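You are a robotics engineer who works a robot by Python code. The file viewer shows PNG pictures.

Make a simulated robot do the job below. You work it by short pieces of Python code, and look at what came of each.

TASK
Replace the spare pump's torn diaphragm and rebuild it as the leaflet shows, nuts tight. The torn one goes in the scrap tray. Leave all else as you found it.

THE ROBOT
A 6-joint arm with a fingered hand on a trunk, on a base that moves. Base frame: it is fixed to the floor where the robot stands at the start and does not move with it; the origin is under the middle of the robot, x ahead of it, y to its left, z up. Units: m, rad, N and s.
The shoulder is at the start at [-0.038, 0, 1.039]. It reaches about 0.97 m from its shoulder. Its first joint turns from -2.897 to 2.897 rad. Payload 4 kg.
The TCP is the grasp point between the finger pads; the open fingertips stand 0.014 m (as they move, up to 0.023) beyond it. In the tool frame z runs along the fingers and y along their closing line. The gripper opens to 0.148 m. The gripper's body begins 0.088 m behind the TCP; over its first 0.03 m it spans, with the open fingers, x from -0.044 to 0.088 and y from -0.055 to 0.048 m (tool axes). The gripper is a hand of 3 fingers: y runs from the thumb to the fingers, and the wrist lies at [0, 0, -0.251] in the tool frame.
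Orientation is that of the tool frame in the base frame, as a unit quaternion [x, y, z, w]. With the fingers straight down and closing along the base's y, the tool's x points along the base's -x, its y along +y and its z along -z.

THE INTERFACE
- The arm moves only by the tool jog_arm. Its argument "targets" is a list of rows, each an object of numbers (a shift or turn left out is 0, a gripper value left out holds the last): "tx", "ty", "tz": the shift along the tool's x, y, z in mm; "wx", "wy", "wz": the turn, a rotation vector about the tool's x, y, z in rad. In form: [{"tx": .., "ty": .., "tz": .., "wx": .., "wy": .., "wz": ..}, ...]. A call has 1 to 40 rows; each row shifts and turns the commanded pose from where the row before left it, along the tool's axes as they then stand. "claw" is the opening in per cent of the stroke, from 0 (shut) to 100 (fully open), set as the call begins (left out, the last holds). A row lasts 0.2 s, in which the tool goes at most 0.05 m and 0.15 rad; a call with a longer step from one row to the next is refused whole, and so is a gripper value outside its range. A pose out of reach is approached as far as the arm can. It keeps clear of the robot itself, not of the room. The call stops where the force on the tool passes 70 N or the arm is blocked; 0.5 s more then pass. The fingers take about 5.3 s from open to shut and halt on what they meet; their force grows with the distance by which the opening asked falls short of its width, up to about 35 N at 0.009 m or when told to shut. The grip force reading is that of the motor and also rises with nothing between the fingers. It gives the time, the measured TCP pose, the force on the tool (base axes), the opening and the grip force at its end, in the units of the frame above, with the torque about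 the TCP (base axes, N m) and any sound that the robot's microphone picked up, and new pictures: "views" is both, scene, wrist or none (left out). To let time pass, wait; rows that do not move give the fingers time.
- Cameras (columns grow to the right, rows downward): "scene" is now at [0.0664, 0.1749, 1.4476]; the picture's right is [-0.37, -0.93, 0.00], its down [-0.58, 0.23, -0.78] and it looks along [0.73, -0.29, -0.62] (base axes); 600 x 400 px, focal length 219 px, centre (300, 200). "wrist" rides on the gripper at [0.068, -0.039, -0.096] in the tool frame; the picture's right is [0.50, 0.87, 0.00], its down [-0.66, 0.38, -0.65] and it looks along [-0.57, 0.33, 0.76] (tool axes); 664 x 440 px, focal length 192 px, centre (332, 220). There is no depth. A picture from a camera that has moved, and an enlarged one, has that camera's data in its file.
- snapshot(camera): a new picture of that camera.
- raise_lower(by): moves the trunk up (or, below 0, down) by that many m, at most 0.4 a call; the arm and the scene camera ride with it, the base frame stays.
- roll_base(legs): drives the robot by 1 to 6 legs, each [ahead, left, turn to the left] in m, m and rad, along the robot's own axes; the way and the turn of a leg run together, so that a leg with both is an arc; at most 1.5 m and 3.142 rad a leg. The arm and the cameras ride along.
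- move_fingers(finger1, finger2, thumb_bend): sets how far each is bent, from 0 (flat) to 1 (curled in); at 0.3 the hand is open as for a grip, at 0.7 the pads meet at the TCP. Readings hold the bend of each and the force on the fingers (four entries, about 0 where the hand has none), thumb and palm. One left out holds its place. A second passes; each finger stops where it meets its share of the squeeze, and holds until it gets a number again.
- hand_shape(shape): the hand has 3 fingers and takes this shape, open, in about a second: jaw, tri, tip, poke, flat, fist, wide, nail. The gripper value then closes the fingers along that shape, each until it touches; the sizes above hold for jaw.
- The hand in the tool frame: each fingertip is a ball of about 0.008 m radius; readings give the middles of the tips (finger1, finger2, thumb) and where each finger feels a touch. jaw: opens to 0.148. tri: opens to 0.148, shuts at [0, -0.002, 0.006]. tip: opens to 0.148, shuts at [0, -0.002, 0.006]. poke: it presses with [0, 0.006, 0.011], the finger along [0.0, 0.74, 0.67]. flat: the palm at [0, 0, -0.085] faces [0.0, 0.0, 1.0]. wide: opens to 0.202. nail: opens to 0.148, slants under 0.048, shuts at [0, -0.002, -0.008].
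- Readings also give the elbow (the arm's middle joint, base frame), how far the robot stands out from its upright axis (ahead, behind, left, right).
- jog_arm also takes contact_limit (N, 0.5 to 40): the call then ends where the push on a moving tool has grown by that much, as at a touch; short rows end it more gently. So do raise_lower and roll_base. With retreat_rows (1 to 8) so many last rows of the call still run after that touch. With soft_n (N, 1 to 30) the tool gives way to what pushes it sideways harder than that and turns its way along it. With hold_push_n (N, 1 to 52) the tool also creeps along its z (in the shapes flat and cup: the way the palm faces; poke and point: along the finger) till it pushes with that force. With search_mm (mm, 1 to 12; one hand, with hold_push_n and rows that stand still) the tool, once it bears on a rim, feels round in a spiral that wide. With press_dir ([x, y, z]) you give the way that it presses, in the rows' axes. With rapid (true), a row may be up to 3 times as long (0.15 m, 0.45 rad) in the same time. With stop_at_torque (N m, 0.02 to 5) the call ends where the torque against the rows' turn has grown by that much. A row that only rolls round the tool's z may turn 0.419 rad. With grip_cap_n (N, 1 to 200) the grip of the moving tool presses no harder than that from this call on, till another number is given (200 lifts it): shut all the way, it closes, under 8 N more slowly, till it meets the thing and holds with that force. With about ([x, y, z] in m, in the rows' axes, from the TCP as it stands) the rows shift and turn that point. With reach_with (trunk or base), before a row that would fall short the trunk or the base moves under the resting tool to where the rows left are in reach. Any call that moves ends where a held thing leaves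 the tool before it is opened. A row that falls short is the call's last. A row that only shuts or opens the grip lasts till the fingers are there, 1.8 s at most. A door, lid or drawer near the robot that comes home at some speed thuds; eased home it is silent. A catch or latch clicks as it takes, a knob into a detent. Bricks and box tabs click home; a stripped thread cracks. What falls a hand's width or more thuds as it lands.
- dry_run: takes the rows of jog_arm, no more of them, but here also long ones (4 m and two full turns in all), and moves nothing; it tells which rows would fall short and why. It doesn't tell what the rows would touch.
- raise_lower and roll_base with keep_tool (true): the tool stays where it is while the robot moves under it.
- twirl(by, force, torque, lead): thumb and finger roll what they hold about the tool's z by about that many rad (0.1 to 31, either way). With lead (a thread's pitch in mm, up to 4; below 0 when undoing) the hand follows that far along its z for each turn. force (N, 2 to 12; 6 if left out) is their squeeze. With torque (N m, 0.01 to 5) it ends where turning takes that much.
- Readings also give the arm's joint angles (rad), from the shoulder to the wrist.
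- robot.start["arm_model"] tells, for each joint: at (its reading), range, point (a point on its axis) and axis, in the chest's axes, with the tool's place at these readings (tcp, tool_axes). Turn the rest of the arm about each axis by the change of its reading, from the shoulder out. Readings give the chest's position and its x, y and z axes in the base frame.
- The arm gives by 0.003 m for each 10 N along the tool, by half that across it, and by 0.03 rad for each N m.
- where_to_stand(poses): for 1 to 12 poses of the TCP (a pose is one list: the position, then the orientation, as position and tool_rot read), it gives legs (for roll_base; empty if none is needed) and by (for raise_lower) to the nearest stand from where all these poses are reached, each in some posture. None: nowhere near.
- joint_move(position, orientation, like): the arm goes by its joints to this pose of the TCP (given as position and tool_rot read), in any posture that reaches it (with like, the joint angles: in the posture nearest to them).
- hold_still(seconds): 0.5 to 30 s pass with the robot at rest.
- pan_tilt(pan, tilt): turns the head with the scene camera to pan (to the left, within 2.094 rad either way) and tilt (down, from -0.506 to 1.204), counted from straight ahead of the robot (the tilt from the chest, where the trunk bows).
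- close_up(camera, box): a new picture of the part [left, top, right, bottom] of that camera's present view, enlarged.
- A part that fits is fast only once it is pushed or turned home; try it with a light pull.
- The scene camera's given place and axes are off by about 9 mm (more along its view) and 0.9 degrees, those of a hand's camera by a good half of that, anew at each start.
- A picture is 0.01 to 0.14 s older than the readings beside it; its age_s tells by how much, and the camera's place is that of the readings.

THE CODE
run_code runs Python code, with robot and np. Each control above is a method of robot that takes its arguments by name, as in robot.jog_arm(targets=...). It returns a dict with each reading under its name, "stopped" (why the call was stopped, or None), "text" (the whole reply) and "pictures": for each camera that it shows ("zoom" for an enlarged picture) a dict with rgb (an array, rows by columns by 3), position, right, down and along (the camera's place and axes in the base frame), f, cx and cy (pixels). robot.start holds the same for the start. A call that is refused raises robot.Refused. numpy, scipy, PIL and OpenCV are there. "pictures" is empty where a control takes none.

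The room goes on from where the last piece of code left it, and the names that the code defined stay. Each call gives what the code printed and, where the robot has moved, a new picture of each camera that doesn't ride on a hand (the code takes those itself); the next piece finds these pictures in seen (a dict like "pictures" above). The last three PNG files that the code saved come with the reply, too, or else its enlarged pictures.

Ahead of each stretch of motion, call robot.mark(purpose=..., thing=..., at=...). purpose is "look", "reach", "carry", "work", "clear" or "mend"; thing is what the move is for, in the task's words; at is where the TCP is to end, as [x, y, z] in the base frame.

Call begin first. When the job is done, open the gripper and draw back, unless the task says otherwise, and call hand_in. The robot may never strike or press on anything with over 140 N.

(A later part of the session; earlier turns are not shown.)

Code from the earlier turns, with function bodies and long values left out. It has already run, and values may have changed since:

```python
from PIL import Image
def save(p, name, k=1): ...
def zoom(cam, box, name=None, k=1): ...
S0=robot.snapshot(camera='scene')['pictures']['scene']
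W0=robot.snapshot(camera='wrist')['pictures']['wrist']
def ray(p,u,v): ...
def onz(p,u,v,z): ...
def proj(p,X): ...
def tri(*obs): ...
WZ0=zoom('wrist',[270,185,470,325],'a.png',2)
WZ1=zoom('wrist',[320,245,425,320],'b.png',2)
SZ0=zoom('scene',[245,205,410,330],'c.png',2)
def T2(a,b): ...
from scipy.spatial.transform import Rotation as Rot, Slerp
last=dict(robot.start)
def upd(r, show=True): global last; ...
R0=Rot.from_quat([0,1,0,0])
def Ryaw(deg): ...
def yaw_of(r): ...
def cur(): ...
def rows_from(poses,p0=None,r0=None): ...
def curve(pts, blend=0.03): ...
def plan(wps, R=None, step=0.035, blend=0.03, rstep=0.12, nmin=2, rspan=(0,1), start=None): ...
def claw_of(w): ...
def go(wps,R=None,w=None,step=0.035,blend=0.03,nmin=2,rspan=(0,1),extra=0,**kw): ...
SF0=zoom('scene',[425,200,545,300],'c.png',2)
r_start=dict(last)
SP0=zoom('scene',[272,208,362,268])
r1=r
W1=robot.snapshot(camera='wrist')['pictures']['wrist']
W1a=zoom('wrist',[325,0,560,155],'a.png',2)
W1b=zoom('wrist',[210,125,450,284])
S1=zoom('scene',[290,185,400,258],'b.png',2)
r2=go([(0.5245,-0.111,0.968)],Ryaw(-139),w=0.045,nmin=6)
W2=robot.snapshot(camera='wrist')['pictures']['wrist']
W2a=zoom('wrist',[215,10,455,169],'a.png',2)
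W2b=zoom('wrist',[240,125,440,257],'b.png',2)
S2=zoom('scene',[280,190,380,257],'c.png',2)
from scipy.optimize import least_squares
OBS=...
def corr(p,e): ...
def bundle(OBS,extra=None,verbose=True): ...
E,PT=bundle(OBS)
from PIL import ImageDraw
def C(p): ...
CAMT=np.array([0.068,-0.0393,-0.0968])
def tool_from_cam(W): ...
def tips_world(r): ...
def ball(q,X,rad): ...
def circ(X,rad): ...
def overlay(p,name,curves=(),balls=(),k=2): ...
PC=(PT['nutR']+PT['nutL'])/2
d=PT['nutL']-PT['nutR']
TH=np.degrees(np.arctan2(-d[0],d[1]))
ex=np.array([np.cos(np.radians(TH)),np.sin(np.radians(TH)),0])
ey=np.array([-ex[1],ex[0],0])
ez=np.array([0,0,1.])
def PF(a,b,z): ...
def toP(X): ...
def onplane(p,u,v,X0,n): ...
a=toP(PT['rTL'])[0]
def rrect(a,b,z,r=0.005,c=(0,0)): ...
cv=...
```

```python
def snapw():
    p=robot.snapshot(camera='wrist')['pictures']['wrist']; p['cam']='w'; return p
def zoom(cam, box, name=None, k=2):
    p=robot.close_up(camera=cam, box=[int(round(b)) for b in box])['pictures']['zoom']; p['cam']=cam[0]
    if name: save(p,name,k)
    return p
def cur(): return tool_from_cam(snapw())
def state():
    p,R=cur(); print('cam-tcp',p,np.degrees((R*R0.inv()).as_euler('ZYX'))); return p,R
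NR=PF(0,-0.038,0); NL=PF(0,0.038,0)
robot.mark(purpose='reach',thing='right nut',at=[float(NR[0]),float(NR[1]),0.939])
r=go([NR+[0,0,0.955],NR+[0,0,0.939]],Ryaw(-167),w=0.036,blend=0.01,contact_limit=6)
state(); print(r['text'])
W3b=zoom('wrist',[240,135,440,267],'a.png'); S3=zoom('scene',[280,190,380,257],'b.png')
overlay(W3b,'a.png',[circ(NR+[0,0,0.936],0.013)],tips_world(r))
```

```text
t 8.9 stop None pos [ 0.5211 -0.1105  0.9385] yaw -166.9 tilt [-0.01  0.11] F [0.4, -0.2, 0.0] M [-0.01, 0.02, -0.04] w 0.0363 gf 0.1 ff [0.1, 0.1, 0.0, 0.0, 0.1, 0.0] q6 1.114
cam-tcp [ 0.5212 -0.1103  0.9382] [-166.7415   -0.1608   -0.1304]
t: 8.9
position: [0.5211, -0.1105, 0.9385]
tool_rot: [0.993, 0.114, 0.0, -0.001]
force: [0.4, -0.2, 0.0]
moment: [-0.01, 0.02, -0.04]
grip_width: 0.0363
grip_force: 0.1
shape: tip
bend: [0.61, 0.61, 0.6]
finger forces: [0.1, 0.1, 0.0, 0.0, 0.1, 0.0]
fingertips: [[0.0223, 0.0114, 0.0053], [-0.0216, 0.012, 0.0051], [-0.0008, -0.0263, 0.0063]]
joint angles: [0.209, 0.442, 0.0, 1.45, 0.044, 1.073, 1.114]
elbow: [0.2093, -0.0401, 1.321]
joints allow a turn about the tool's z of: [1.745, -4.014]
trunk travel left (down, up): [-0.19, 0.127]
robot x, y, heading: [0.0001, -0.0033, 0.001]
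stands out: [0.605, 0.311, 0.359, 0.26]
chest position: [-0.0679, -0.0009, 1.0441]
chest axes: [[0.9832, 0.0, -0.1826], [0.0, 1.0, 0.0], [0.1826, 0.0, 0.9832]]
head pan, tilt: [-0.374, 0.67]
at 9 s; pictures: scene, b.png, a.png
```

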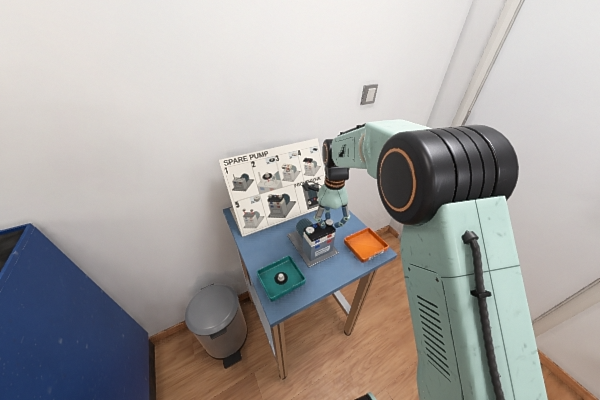

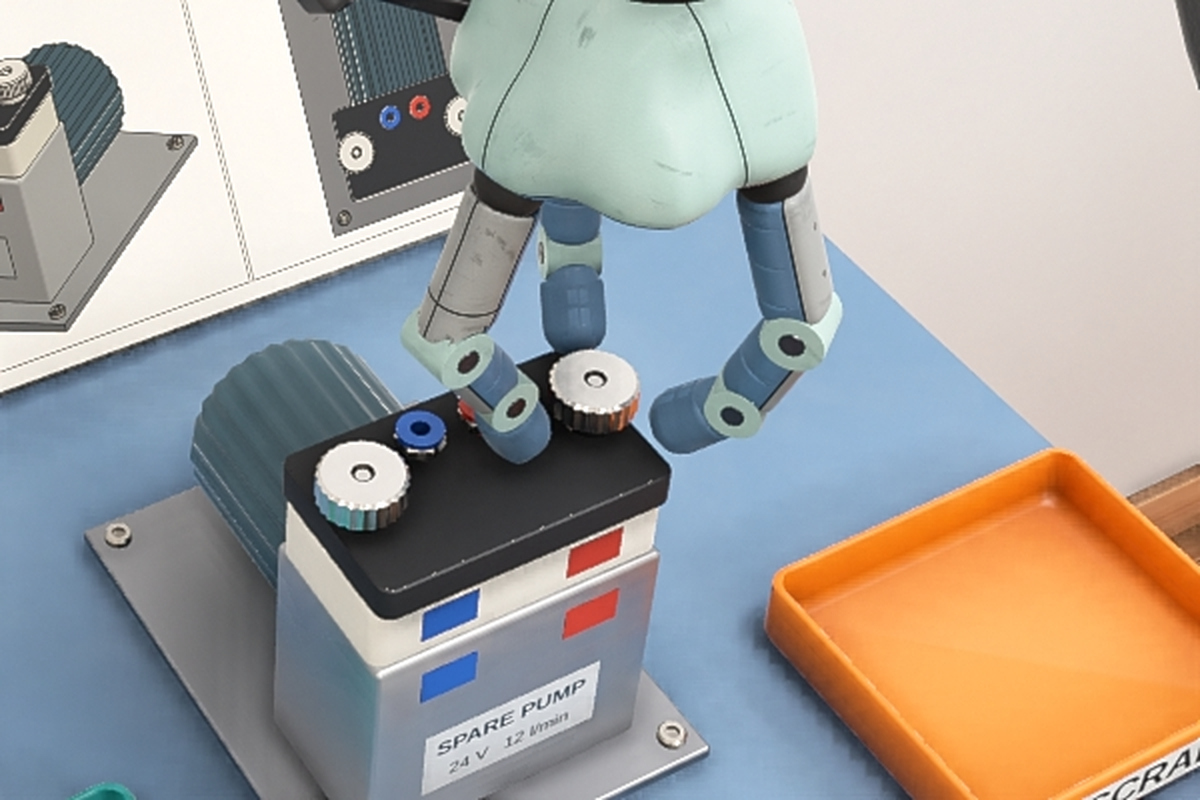

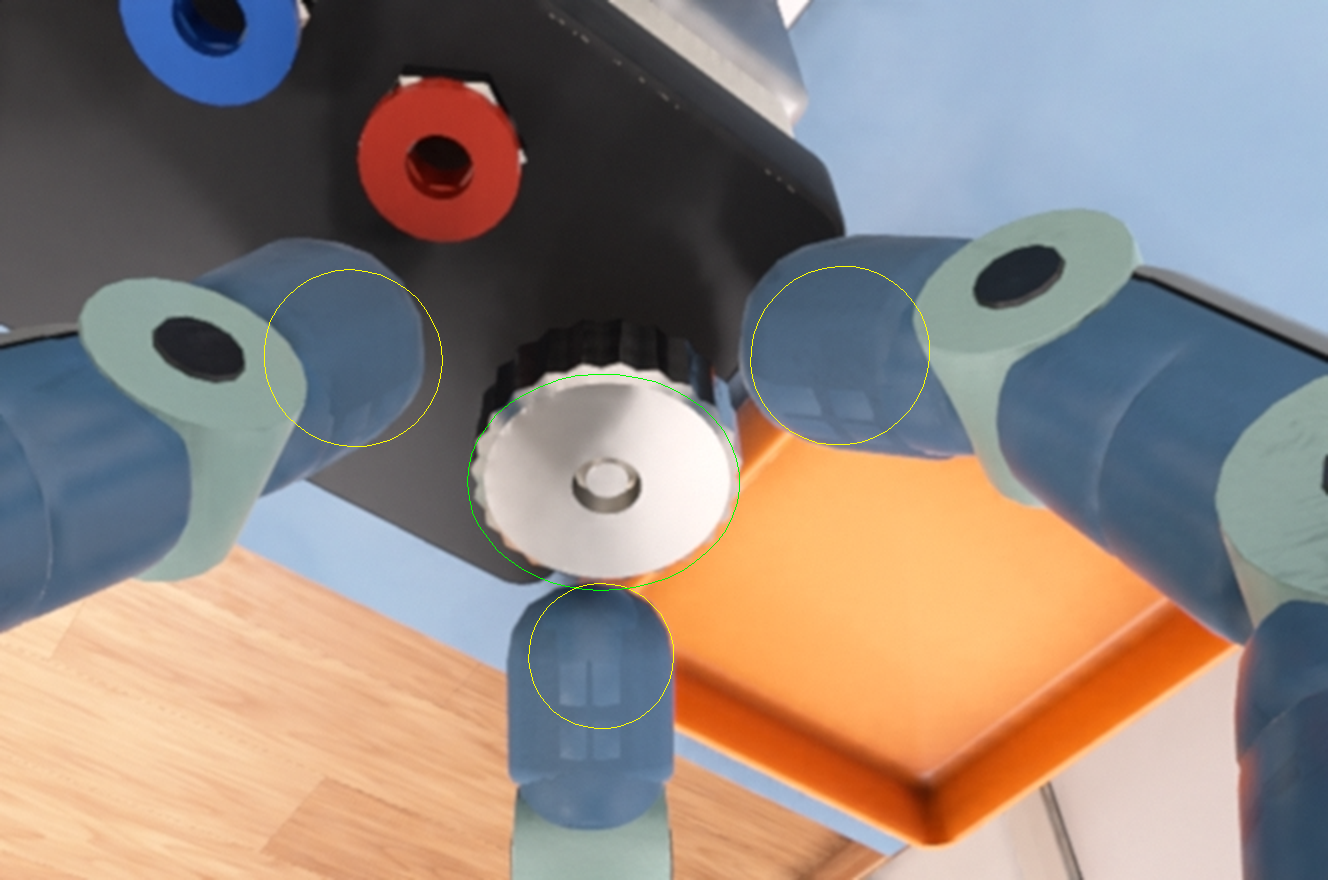

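```python
W3=snapw(); save(W3,'a.png',2)
W3a=zoom('wrist',[130,30,400,209],'b.png')
OBS['nutR'].append((W3b,607,486)); OBS['portR'].append((W3b,439,167))
e2=np.array([-np.sqrt(3)/2,0.5,0]); e1=np.array([np.sqrt(3)/2,0.5,0]); e3=np.array([0,-1.,0])
def tool2w(W,X): p,R=tool_from_cam(W); return p+R.apply(X)
def extra(E,P):
    out=[]
    for W,X,u,s in ((W3b,e2*0.030+[0,0,0.002],590,1.5),(W2b,e2*0.033+[0,0,0.002],591,1.5),(W2,e2*0.045+[0,0,-0.07],657.5,0.7),(WZ1,e2*0.082+[0,0,0.004],162,2)):
        out.append((proj(corr(W,E['w']),tool2w(W,X))[0]-u/2)/s)
    out.append((P['nutR'][2]-0.937)/0.0015)
    return out
E,PT=bundle(OBS,extra); print(extra(E,PT))
```

```text
nutR [ 0.5231 -0.1109  0.937 ] [[0.3, -0.1], [-0.3, 0.1], [-0.3, -0.1], [0.3, 0.3], [-1.2, 0.9], [1.0, -2.0], [-0.5, 0.9]]
nutL [ 0.513  -0.0355  0.9371] [[0.1, -0.3], [0.7, -0.1], [0.5, -0.3], [0.3, -0.5]]
portB [ 0.5304 -0.061   0.9282] [[-0.0, -0.0], [0.1, 0.3], [-0.6, -0.3], [0.5, -0.1]]
portR [ 0.5332 -0.0818  0.9281] [[0.0, -0.1], [-0.1, 0.2], [-0.9, -0.0], [0.8, -0.7], [0.8, -1.0], [-0.8, 2.1]]
scFR [ 0.49   -0.1337  0.8086] [[-0.0, 0.2], [-0.4, 0.3], [-0.2, -0.2]]
scBR [ 0.6398 -0.1135  0.8108] [[0.0, 0.1], [-0.1, -0.1]]
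scBL [ 0.6263 -0.0029  0.8095] [[0.2, 0.3], [0.2, 0.1]]
scFL [ 0.4745 -0.0225  0.8098] [[-0.0, -0.2], [0.1, -0.1]]
cFR [ 0.4826 -0.1428  0.805 ] [[-0.5, -0.7], [-0.5, -0.1], [-0.9, -0.4]]
cBR [ 0.6495 -0.1211  0.8057] [[0.0, 0.0], [-0.0, -0.0]]
tFR [ 0.4033 -0.3414  0.7985] [[0.5, 0.5], [-0.1, 0.4], [0.4, -0.6], [0.0, -0.1]]
rTL [ 0.4923 -0.0916  0.8799] [[-0.1, 0.6], [-0.2, 0.4], [-0.0, 0.1]]
rTR [ 0.4947 -0.1096  0.8796] [[-0.5, -0.3], [-0.3, 0.0], [-0.5, -0.1]]
lfL [ 0.7435 -0.137   0.8416] [[-0.0, 0.2], [0.3, 0.2], [0.4, -0.2], [0.5, 0.1], [0.2, 0.5]]
lfR [ 0.7495 -0.1832  0.8414] [[0.1, -0.1], [0.3, -0.3], [0.3, 0.2]]
lfB [ 0.7503 -0.1533  0.8485] [[-0.1, 0.0], [0.4, -0.4], [0.4, 0.5]]
lfRd [ 0.752  -0.166   0.8485] [[0.1, -0.1], [0.4, -0.4], [0.3, 0.2]]
lfC [ 0.7377 -0.2461  0.8062] [[-0.2, -0.3], [-0.3, 0.2], [-0.7, -0.3]]
dia [0.4584 0.0852 0.8237] [[0.1, 0.7], [-0.2, 0.4]]
cost 20.801359578095557 scene [-0.006  -0.0048 -0.0013 -0.0059  0.0073 -0.0088] [0.0014 0.0016 0.0018 0.0014 0.0019 0.0021] wrist [ 0.0018  0.0014  0.0049 -0.0059  0.0027  0.0064] [0.0003 0.001  0.0011 0.0007 0.0008 0.0016] sd pt0 [0.0003 0.0003 0.0014]
[np.float64(0.6436015861626933), np.float64(0.4239505925041461), np.float64(0.1208373946499413), np.float64(0.5085202222146705), np.float64(-0.017759678064980616)]
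at 9 s; pictures: a.png, b.png
```

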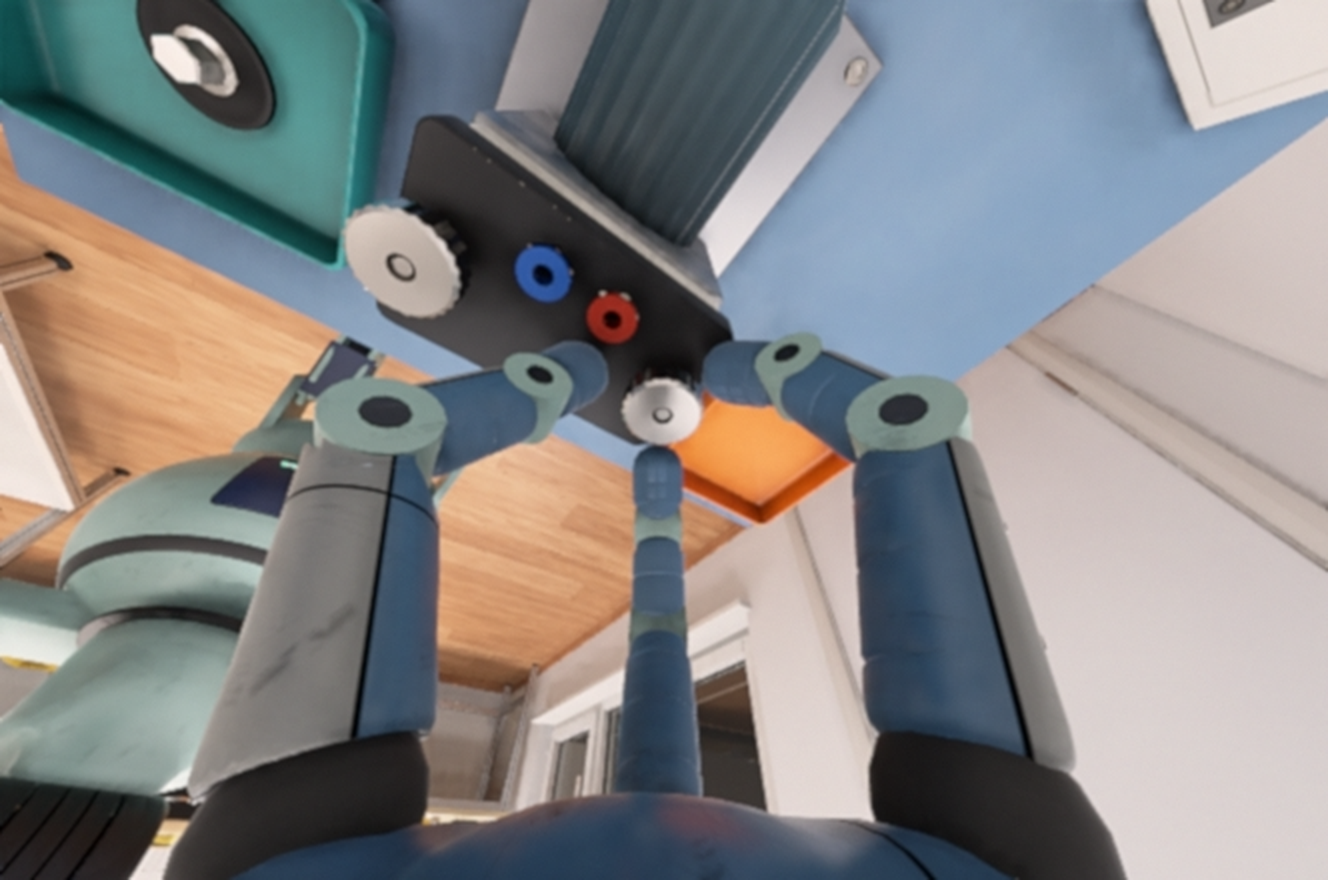

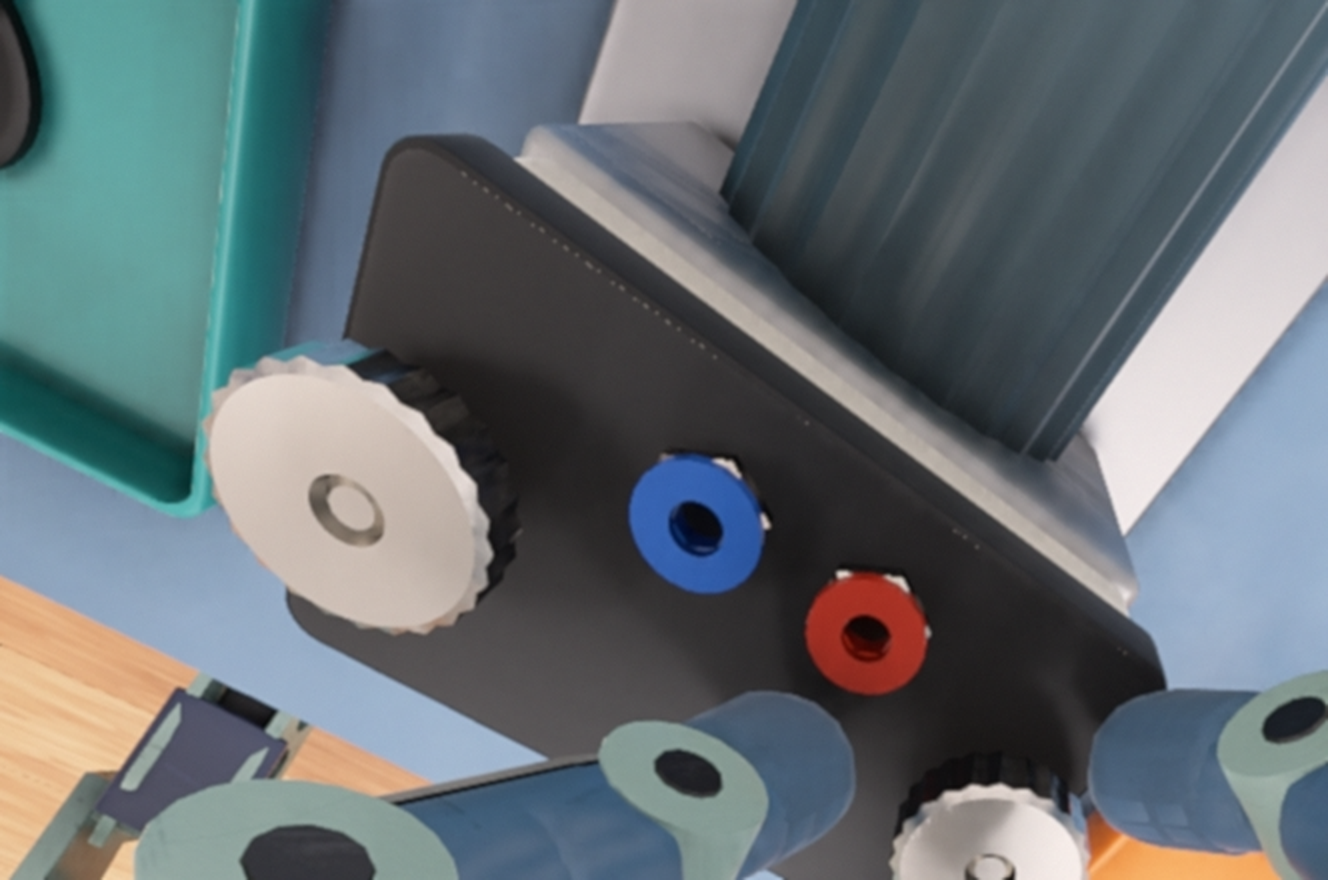

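```python
OBS['nutL'].append((W3a,346,511)); OBS['portB'].append((W3a,696,528)); OBS['portR'].append((W3a,866,637)); OBS['scBR'].append((W3,856,71)); OBS['cBR'].append((W3,881,66)); OBS['lfC'].append((W3,1197,130)); OBS['dia'].append((W3,177,59))
def bundle(OBS,extra=None,verbose=True):
    names=list(OBS); keys=sorted({tuple(p['position']) for n in names for p,_,_ in OBS[n] if p['cam']=='w'}); N=len(names)
    X0=np.array([tri(*[(C(p),u/2,v/2) for p,u,v in OBS[n]])[0] for n in names])
    def res(x,detail=False):
        EE={'s':x[:6],'w':x[6:12]}; out=[]; cache={}; D=x[12+3*N:].reshape(-1,6)
        for i,n in enumerate(names):
            X=x[12+3*i:15+3*i]; d=[]
            for p,u,v in OBS[n]:
                if id(p) not in cache: cache[id(p)]=corr(p,EE[p['cam']]+(D[keys.index(tuple(p['position']))] if p['cam']=='w' else 0))
                e=proj(cache[id(p)],X)-np.array([u,v])/2; out+=list(e/0.5); d.append(np.round(e,1).tolist())
            if detail: print(n,X,d)
        out+=list(x[:3]/0.007)+list(x[3:6]/0.012)+list(x[6:9]/0.004)+list(x[9:12]/0.007)+list((D/np.array([.0005]*3+[.0015]*3)).ravel())
        if extra: out+=list(extra(EE,{n:x[12+3*i:15+3*i] for i,n in enumerate(names)}))
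        if detail: print(np.c_[np.array(keys),D*1000])
        return np.array(out)
    s=least_squares(res,np.r_[E['s'],E['w'],X0.ravel(),np.zeros(6*len(keys))],x_scale=0.001,loss='soft_l1',f_scale=2,max_nfev=15)
    sd=np.sqrt(np.diag(np.linalg.inv(s.jac.T@s.jac)))
    if verbose: res(s.x,True)
    print('cost',s.cost,'scene',s.x[:6],'wrist',s.x[6:12],sd[6:12],'sd pt0',sd[12:15])
    return {'s':s.x[:6],'w':s.x[6:12]},{n:s.x[12+3*i:15+3*i] for i,n in enumerate(names)}
E,PT=bundle(OBS,extra)
NR=np.array([PT['nutR'][0],PT['nutR'][1],0])
def cur():
    p,R=tool_from_cam(snapw()); p2=np.array(last['position']); R2=Rot.from_quat(last['tool_rot'])
    return (p+p2)/2, R*Rot.from_rotvec((R.inv()*R2).as_rotvec()/2)
if np.linalg.norm(NR[:2]-[0.523,-0.111])<0.001:
    r=go([NR+[0,0,0.9385]],None,w=0.0,nmin=1,extra=7,grip_cap_n=20)
    state(); print(r['text'])
    W4b=zoom('wrist',[240,135,440,267],'a.png')
```

```text
nutR [ 0.5231 -0.1109  0.9369] [[0.3, -0.1], [-0.1, 0.1], [-0.2, -0.1], [0.0, 0.3], [-0.2, 0.4], [-0.0, -0.3], [-0.1, -0.0]]
nutL [ 0.5131 -0.0353  0.937 ] [[0.0, -0.4], [0.6, -0.2], [0.4, -0.2], [-0.2, 0.1], [0.0, -0.3]]
portB [ 0.5306 -0.0608  0.9279] [[-0.2, 0.1], [-0.2, -0.1], [0.0, -0.1], [0.2, 0.2], [-0.1, 0.1]]
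portR [ 0.5333 -0.0817  0.9279] [[-0.0, 0.0], [-0.4, 0.0], [-0.1, -0.3], [0.2, -0.0], [0.1, -0.2], [-0.1, -0.1], [0.0, 0.7]]
scFR [ 0.4897 -0.1335  0.8086] [[0.1, 0.3], [-0.0, 0.1], [0.1, 0.1]]
scBR [ 0.6408 -0.1132  0.8093] [[0.1, 0.0], [-0.3, -0.1], [0.6, 0.1]]
scBL [ 0.6261 -0.0022  0.8097] [[0.1, 0.1], [0.0, 0.0]]
scFL [ 0.4744 -0.0223  0.8095] [[-0.0, -0.4], [0.1, -0.2]]
cFR [ 0.4824 -0.1427  0.805 ] [[-0.5, -0.7], [-0.1, -0.2], [-0.5, -0.1]]
cBR [ 0.6505 -0.1208  0.8042] [[0.1, -0.1], [-0.4, 0.0], [0.8, -0.1]]
tFR [ 0.4032 -0.3414  0.7988] [[0.4, 0.5], [-0.0, 0.2], [0.5, -0.4], [0.0, -0.1]]
rTL [ 0.4919 -0.0915  0.8799] [[0.2, 0.7], [0.2, 0.2], [0.3, 0.2]]
rTR [ 0.4944 -0.1095  0.8797] [[-0.2, -0.2], [0.0, -0.1], [-0.1, 0.0]]
lfL [ 0.7445 -0.1366  0.8409] [[-0.0, 0.2], [0.2, 0.3], [0.1, -0.1], [0.3, 0.1], [0.2, 0.4]]
lfR [ 0.7504 -0.1828  0.8407] [[0.1, 0.0], [0.2, -0.2], [0.2, 0.1]]
lfB [ 0.7512 -0.1528  0.8479] [[-0.1, 0.1], [0.2, -0.2], [0.3, 0.4]]
lfRd [ 0.753  -0.1656  0.8478] [[0.1, -0.0], [0.2, -0.2], [0.2, 0.1]]
lfC [ 0.7389 -0.246   0.8056] [[-0.1, -0.6], [-0.7, 0.5], [-0.4, -0.1], [-0.8, -0.4]]
dia [0.4583 0.0857 0.8232] [[-0.1, 0.5], [-0.1, 0.2], [0.1, 0.1]]
[[ 0.1493 -0.3887  1.1327 -0.1147  0.3737 -0.0662 -1.0587 -0.4506 -0.2057]
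 [ 0.4466 -0.0813  1.092  -0.6811  0.264  -0.1524  0.1774  0.5127 -0.0555]
 [ 0.5501 -0.0352  1.0653  0.2085 -0.5304  0.2247  0.4927 -0.1952  0.1485]
 [ 0.5787 -0.0566  1.0349 -0.0562 -0.1097  0.0548  0.217  -0.4738  0.4761]]
cost 24.463330603477797 scene [-0.0048 -0.0054 -0.0032 -0.0065  0.0051 -0.0097] wrist [ 0.0018  0.0021  0.0047 -0.0027  0.0035  0.006 ] [0.0004 0.0011 0.0014 0.0016 0.002  0.0021] sd pt0 [0.0005 0.0008 0.0014]
t 10.6 stop None pos [ 0.5218 -0.1097  0.9387] yaw -166.7 tilt [-0.23 -0.03] F [-1.1, 0.7, 0.1] M [0.02, 0.02, 0.02] w 0.0217 gf 14.2 ff [11.1, 12.2, 0.0, 0.0, 12.1, 0.0] q6 1.112
cam-tcp [ 0.5227 -0.1099  0.9389] [-166.697    -0.2047   -0.0701]
t: 10.6
position: [0.5218, -0.1097, 0.9387]
tool_rot: [0.993, 0.116, -0.002, 0.0]
force: [-1.1, 0.7, 0.1]
mean force: [-0.49, -0.17, 0.42]
moment: [0.02, 0.02, 0.02]
grip_width: 0.0217
grip_force: 14.2
shape: tip
bend: [0.65, 0.65, 0.65]
finger forces: [11.1, 12.2, 0.0, 0.0, 12.1, 0.0]
fingertips: [[0.0142, 0.0093, 0.0046], [-0.0156, 0.0094, 0.0044], [0.0, -0.0169, 0.0051]]
touch: [[0.0096, 0.007, 0.0045], [-0.0123, 0.006, 0.0047], [0.0007, -0.0106, 0.0044]]
joint angles: [0.209, 0.445, 0.0, 1.443, 0.044, 1.077, 1.112]
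elbow: [0.2089, -0.0389, 1.3181]
joints allow a turn about the tool's z of: [1.745, -4.014]
trunk travel left (down, up): [-0.19, 0.127]
robot x, y, heading: [0.0001, -0.0033, 0.001]
stands out: [0.606, 0.311, 0.359, 0.26]
chest position: [-0.0679, -0.0009, 1.0441]
chest axes: [[0.9832, 0.0, -0.1826], [0.0, 1.0, 0.0], [0.1826, 0.0, 0.9832]]
head pan, tilt: [-0.374, 0.67]
at 11 s; pictures: scene, a.png
```

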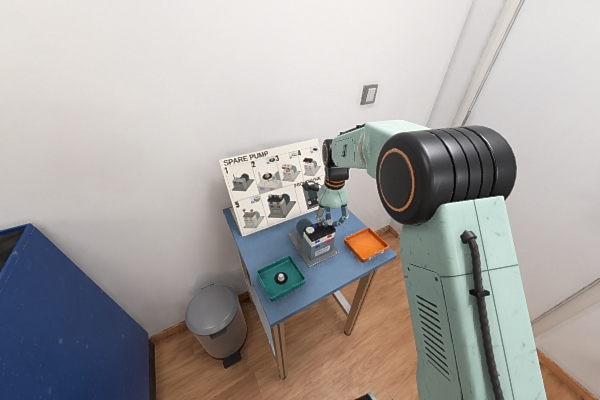

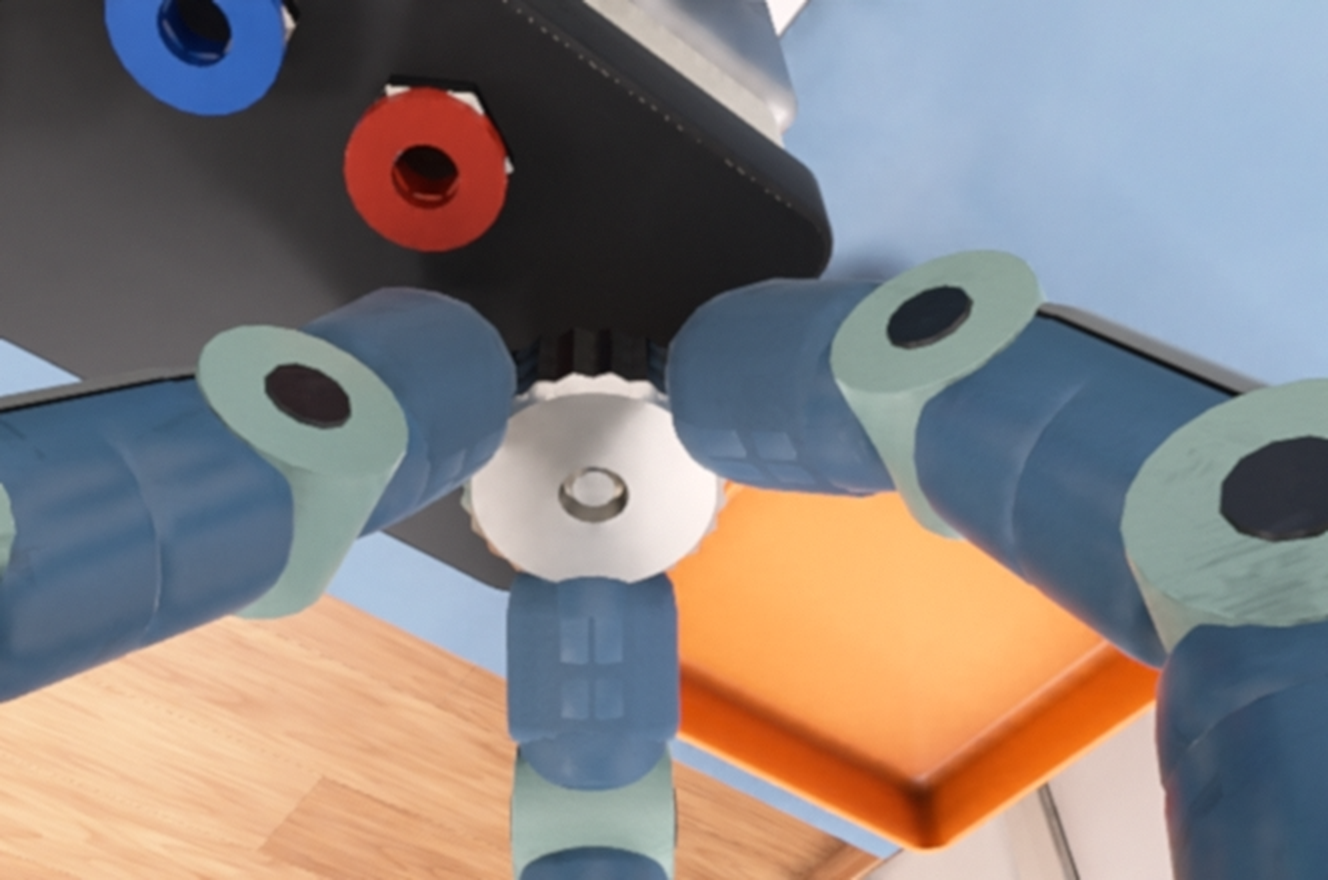

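```python
robot.mark(purpose='work',thing='right nut',at=[float(NR[0]),float(NR[1]),0.939])
r=upd(robot.jog_arm(targets=[dict(wz=-0.04)]*2))
Wa=zoom('wrist',[290,175,370,228],'a.png',1)
r=upd(robot.jog_arm(targets=[dict(wz=-0.08)]*3))
Wb=zoom('wrist',[290,175,370,228],'b.png',1)
r=upd(robot.jog_arm(targets=[dict(wz=-0.15)]*5))
Wc=zoom('wrist',[290,175,370,228],'c.png',1)
print(r['text'])
```

```text
t 11.5 stop None pos [ 0.5222 -0.11    0.9388] yaw -162.2 tilt [0.11 0.02] F [-1.1, 3.3, 0.2] M [0.0, 0.03, -0.02] w 0.0216 gf 19.7 ff [11.2, 13.2, 0.0, 0.0, 14.4, 0.1] q6 1.033
t 13.2 stop None pos [ 0.5223 -0.1117  0.939 ] yaw -148.8 tilt [-0.14  0.08] F [-1.9, 0.2, -3.0] M [0.01, 0.02, -0.05] w 0.0211 gf 15.7 ff [10.6, 11.6, 0.0, 0.1, 12.0, 0.0] q6 0.798
t 14.5 stop None pos [ 0.5221 -0.1116  0.9387] yaw -105.8 tilt [-0.09 -0.07] F [-3.8, -0.1, -1.9] M [0.01, 0.0, -0.07] w 0.021 gf 20.2 ff [15.4, 16.9, 0.0, 0.0, 19.3, 0.0] q6 0.051
t: 14.5
position: [0.5221, -0.1116, 0.9387]
tool_rot: [0.798, 0.603, -0.001, 0.0]
force: [-3.8, -0.1, -1.9]
moment: [0.01, 0.0, -0.07]
grip_width: 0.021
grip_force: 20.2
shape: tip
bend: [0.66, 0.65, 0.65]
finger forces: [15.4, 16.9, 0.0, 0.0, 19.3, 0.0]
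fingertips: [[0.015, 0.0072, 0.0048], [-0.0156, 0.0078, 0.005], [0.0004, -0.0175, 0.0046]]
touch: [[0.0099, 0.006, 0.0048], [-0.0125, 0.0063, 0.0051], [0.0002, -0.0125, 0.0052]]
joint angles: [0.208, 0.445, 0.0, 1.443, 0.042, 1.077, 0.051]
elbow: [0.2066, -0.0401, 1.3204]
joints allow a turn about the tool's z of: [2.967, -2.967]
trunk travel left (down, up): [-0.19, 0.127]
robot x, y, heading: [0.0001, -0.0033, 0.001]
stands out: [0.573, 0.311, 0.359, 0.26]
chest position: [-0.0682, -0.0011, 1.0441]
chest axes: [[0.9832, 0.0, -0.1823], [0.0001, 1.0, 0.0002], [0.1823, -0.0002, 0.9832]]
head pan, tilt: [-0.374, 0.67]
at 14 s; pictures: scene, a.png, b.png, c.png
```

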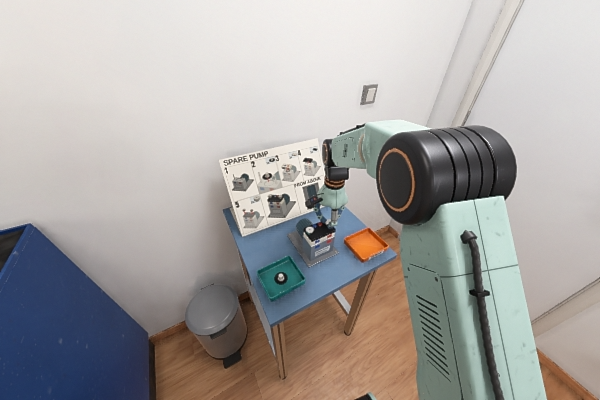

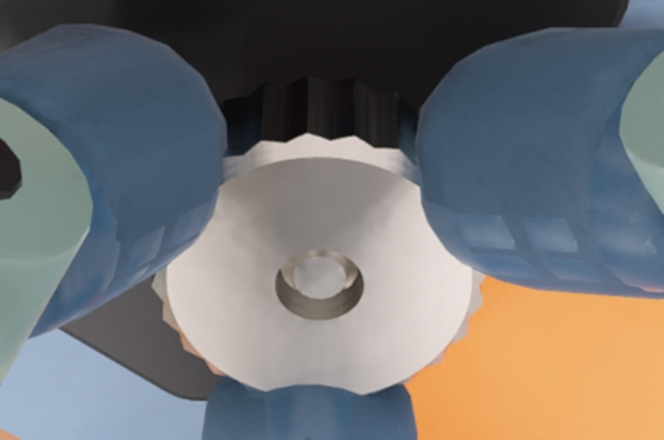

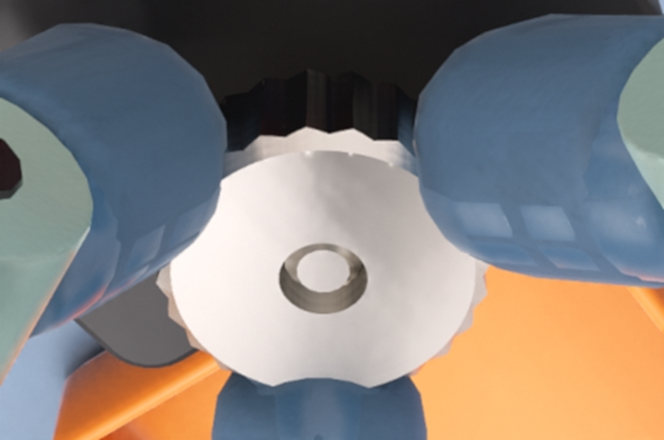

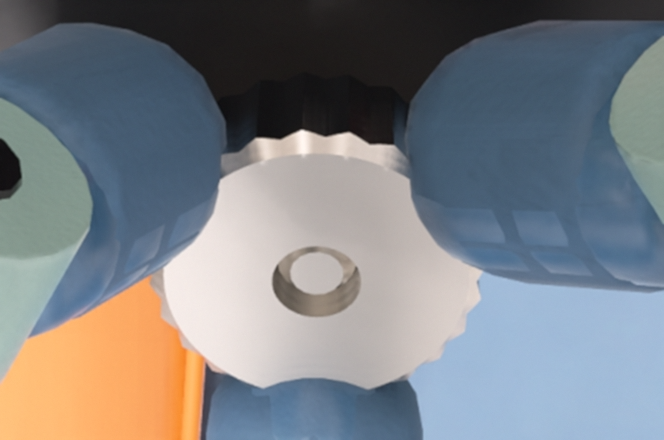

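```python
W5b=zoom('wrist',[240,135,440,267]); S5=zoom('scene',[295,200,360,243])
cv=[circ(NR+[0,0,0.936],0.013),circ(PT['portR'],0.007),circ(NR+[0,0,0.928],0.0238)]
overlay(W5b,'a.png',cv,tips_world(r)); overlay(S5,'b.png',cv,tips_world(r))
```

```text
at 14 s; pictures: a.png, b.png
```

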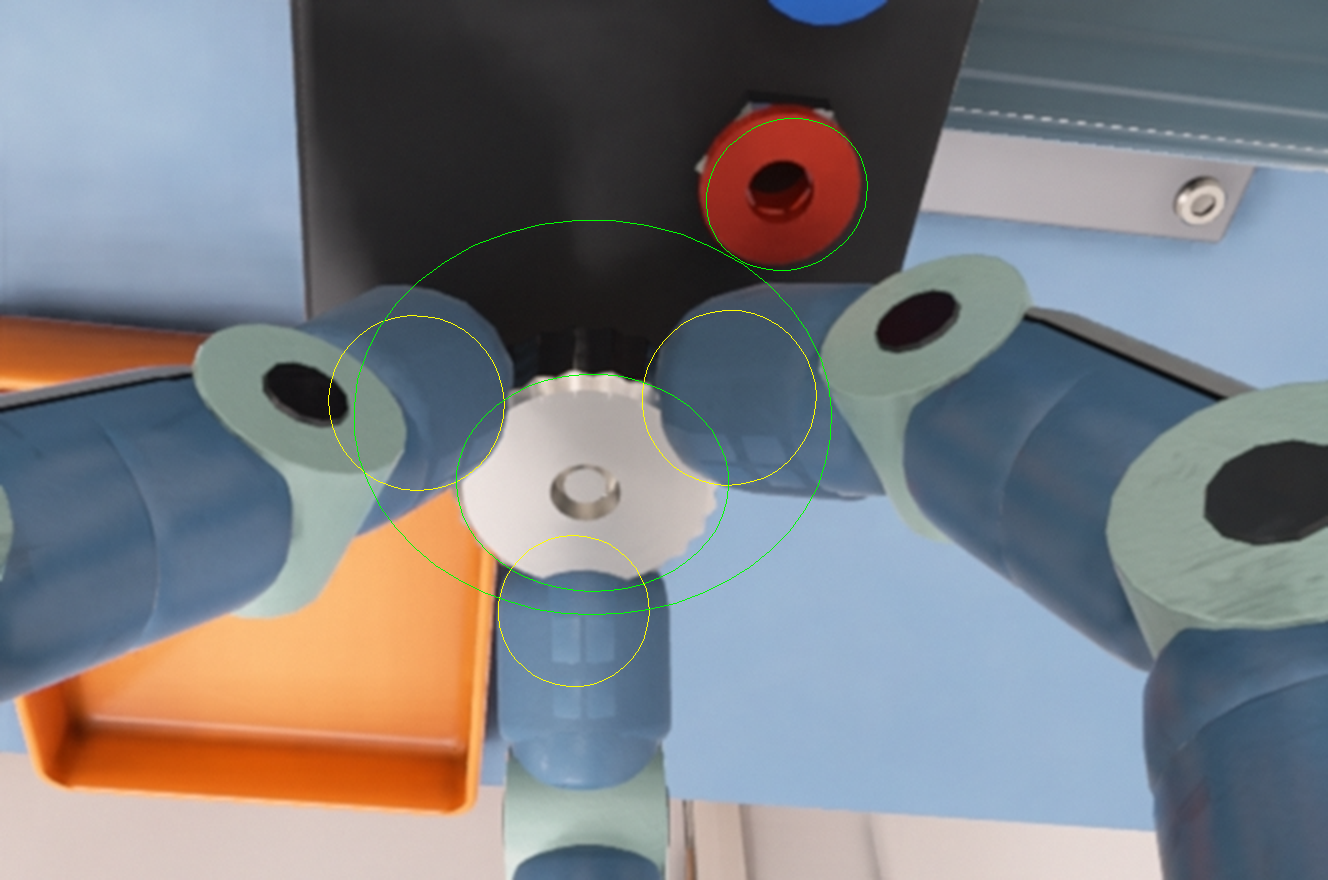

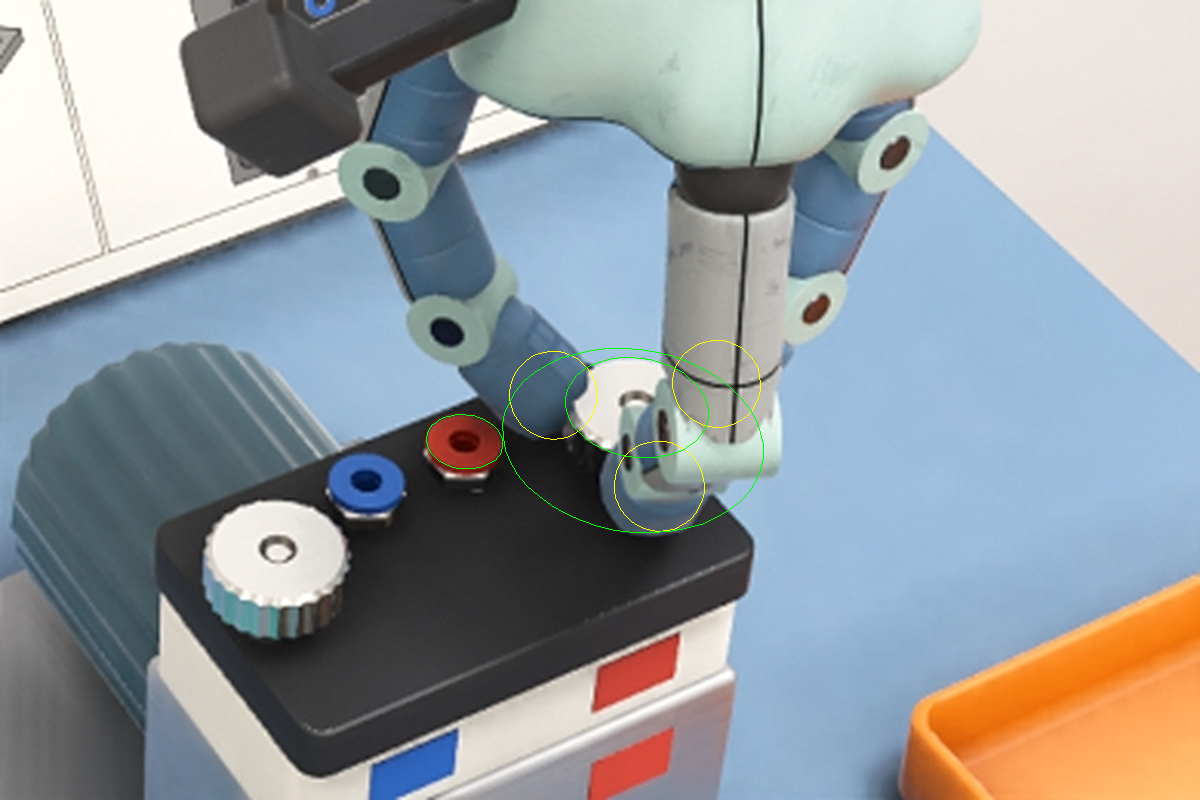

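```python
r=upd(robot.jog_arm(targets=[dict(wz=-0.095,tz=-0.02)]*5,stop_at_torque=0.12,grip_cap_n=12))
print(r['text'])
W6b=zoom('wrist',[240,135,440,267],'a.png'); S6=zoom('scene',[295,200,360,243],'b.png')
```

```text
t 16.0 stop None pos [ 0.5213 -0.112   0.9407] yaw -78.6 tilt [0.07 0.09] F [-3.4, 0.2, -2.2] M [0.0, 0.08, -0.03] w 0.021 gf 12.1 ff [8.9, 8.6, 0.0, 0.0, 11.7, 0.1] q6 -0.429
t: 16.0
position: [0.5213, -0.112, 0.9407]
tool_rot: [0.633, 0.774, 0.001, 0.0]
force: [-3.4, 0.2, -2.2]
moment: [0.0, 0.08, -0.03]
grip_width: 0.021
grip_force: 12.1
shape: tip
bend: [0.65, 0.65, 0.64]
finger forces: [8.9, 8.6, 0.0, 0.0, 11.7, 0.1]
fingertips: [[0.0146, 0.0081, 0.005], [-0.0148, 0.0094, 0.0049], [0.0, -0.0175, 0.0062]]
touch: [[0.0098, 0.006, 0.0049], [-0.011, 0.0053, 0.005], [0.0007, -0.0123, 0.007]]
joint angles: [0.211, 0.442, 0.0, 1.447, 0.045, 1.073, -0.429]
elbow: [0.2093, -0.0409, 1.3215]
joints allow a turn about the tool's z of: [3.316, -2.443]
trunk travel left (down, up): [-0.19, 0.127]
robot x, y, heading: [0.0001, -0.0033, 0.001]
stands out: [0.572, 0.311, 0.359, 0.26]
chest position: [-0.0681, -0.001, 1.0441]
chest axes: [[0.9832, 0.0, -0.1824], [0.0, 1.0, 0.0001], [0.1824, -0.0001, 0.9832]]
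head pan, tilt: [-0.374, 0.67]
at 16 s; pictures: scene, a.png, b.png
```

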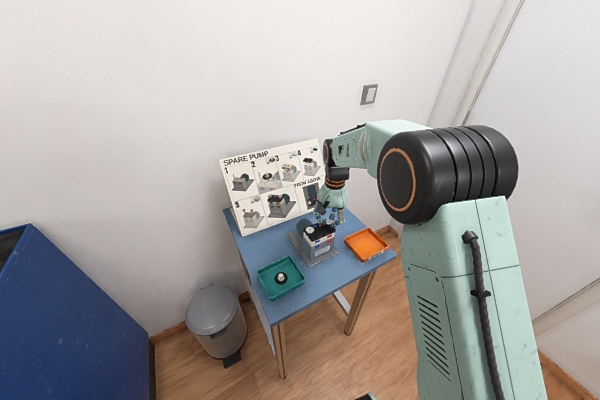

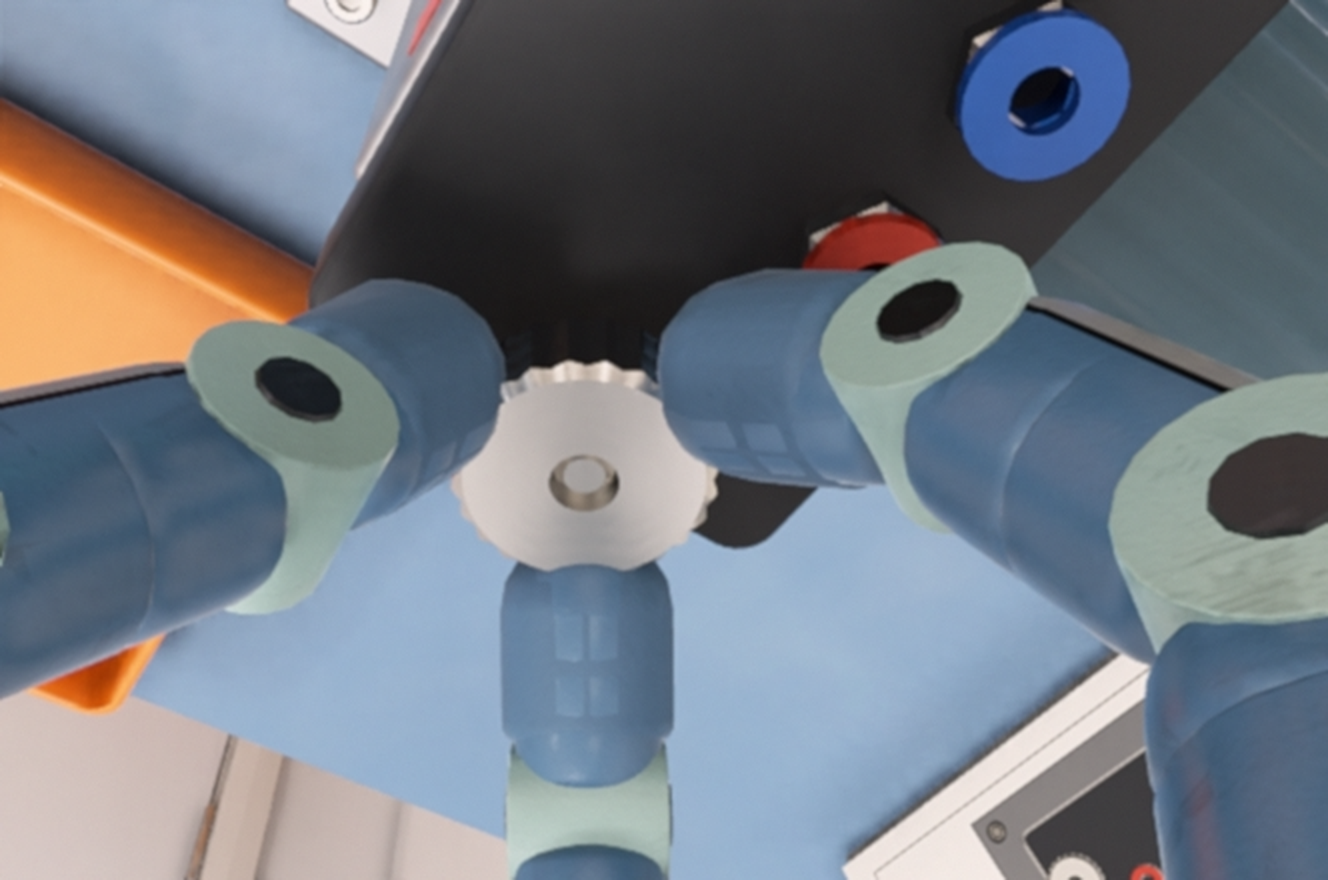

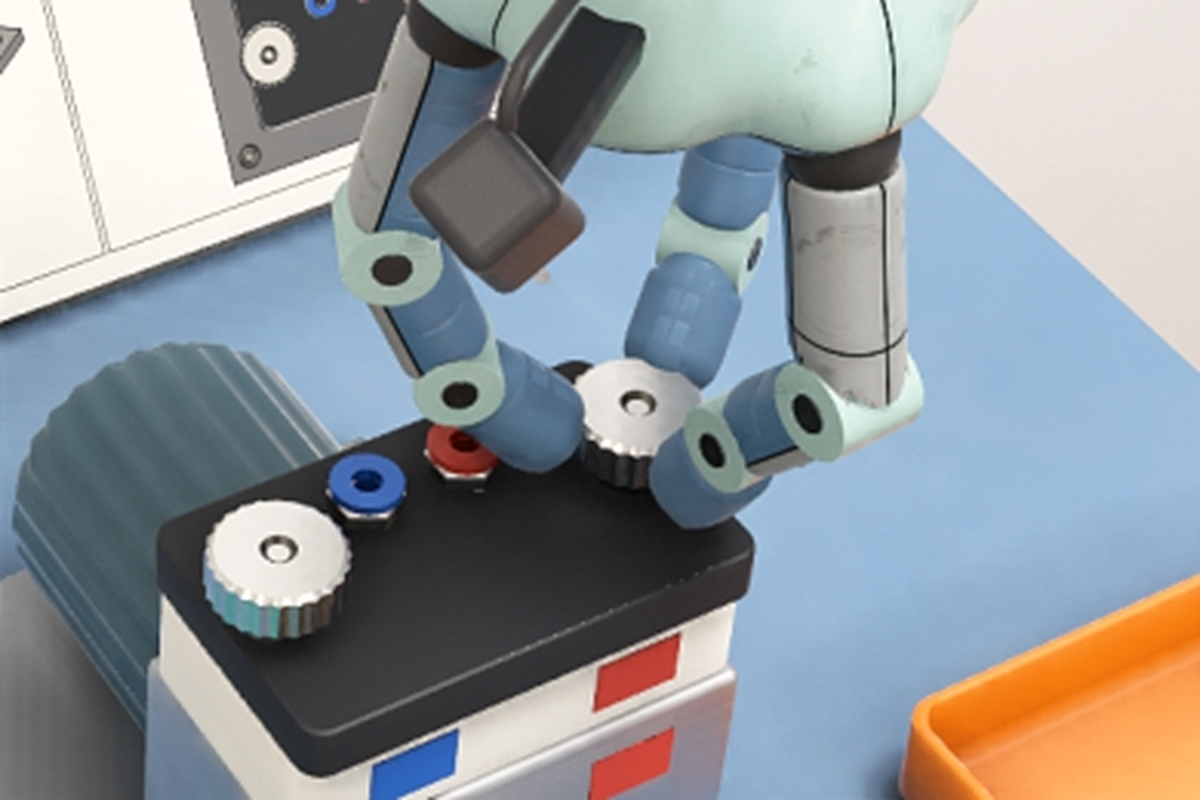

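```python
r=upd(robot.jog_arm(targets=[dict(wz=-0.29,tz=-0.05)]*8,stop_at_torque=0.2))
state(); print(r['text'])
W7=zoom('wrist',[290,175,370,228],'a.png'); S7=zoom('scene',[295,200,360,243],'b.png')
```

```text
t 18.0 stop None pos [ 0.5217 -0.1124  0.941 ] yaw 54.4 tilt [-0.06  0.36] F [-0.9, -2.4, -1.1] M [-0.05, 0.01, -0.04] w 0.0206 gf 12.2 ff [10.0, 9.0, 0.0, 0.1, 9.9, 0.0] q6 -2.756
cam-tcp [ 0.5229 -0.1116  0.94  ] [54.3868 -0.2754  0.254 ]
t: 18.0
position: [0.5217, -0.1124, 0.941]
tool_rot: [-0.457, 0.89, 0.003, 0.001]
force: [-0.9, -2.4, -1.1]
moment: [-0.05, 0.01, -0.04]
grip_width: 0.0206
grip_force: 12.2
shape: tip
bend: [0.65, 0.65, 0.64]
finger forces: [10.0, 9.0, 0.0, 0.1, 9.9, 0.0]
fingertips: [[0.0152, 0.0072, 0.0052], [-0.0149, 0.0086, 0.0059], [0.0001, -0.0169, 0.0052]]
touch: [[0.0108, 0.007, 0.0046], [-0.0106, 0.0061, 0.0048], [-0.0002, -0.0123, 0.0051]]
joint angles: [0.213, 0.445, 0.0, 1.442, 0.051, 1.079, -2.756]
elbow: [0.2069, -0.0396, 1.3213]
joints allow a turn about the tool's z of: [5.76, -0.175]
trunk travel left (down, up): [-0.19, 0.127]
robot x, y, heading: [0.0001, -0.0033, 0.001]
stands out: [0.578, 0.311, 0.359, 0.26]
chest position: [-0.0679, -0.0013, 1.0441]
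chest axes: [[0.9832, 0.0, -0.1826], [0.0, 1.0, 0.0003], [0.1826, -0.0003, 0.9832]]
head pan, tilt: [-0.374, 0.67]
at 18 s; pictures: scene, a.png, b.png
```

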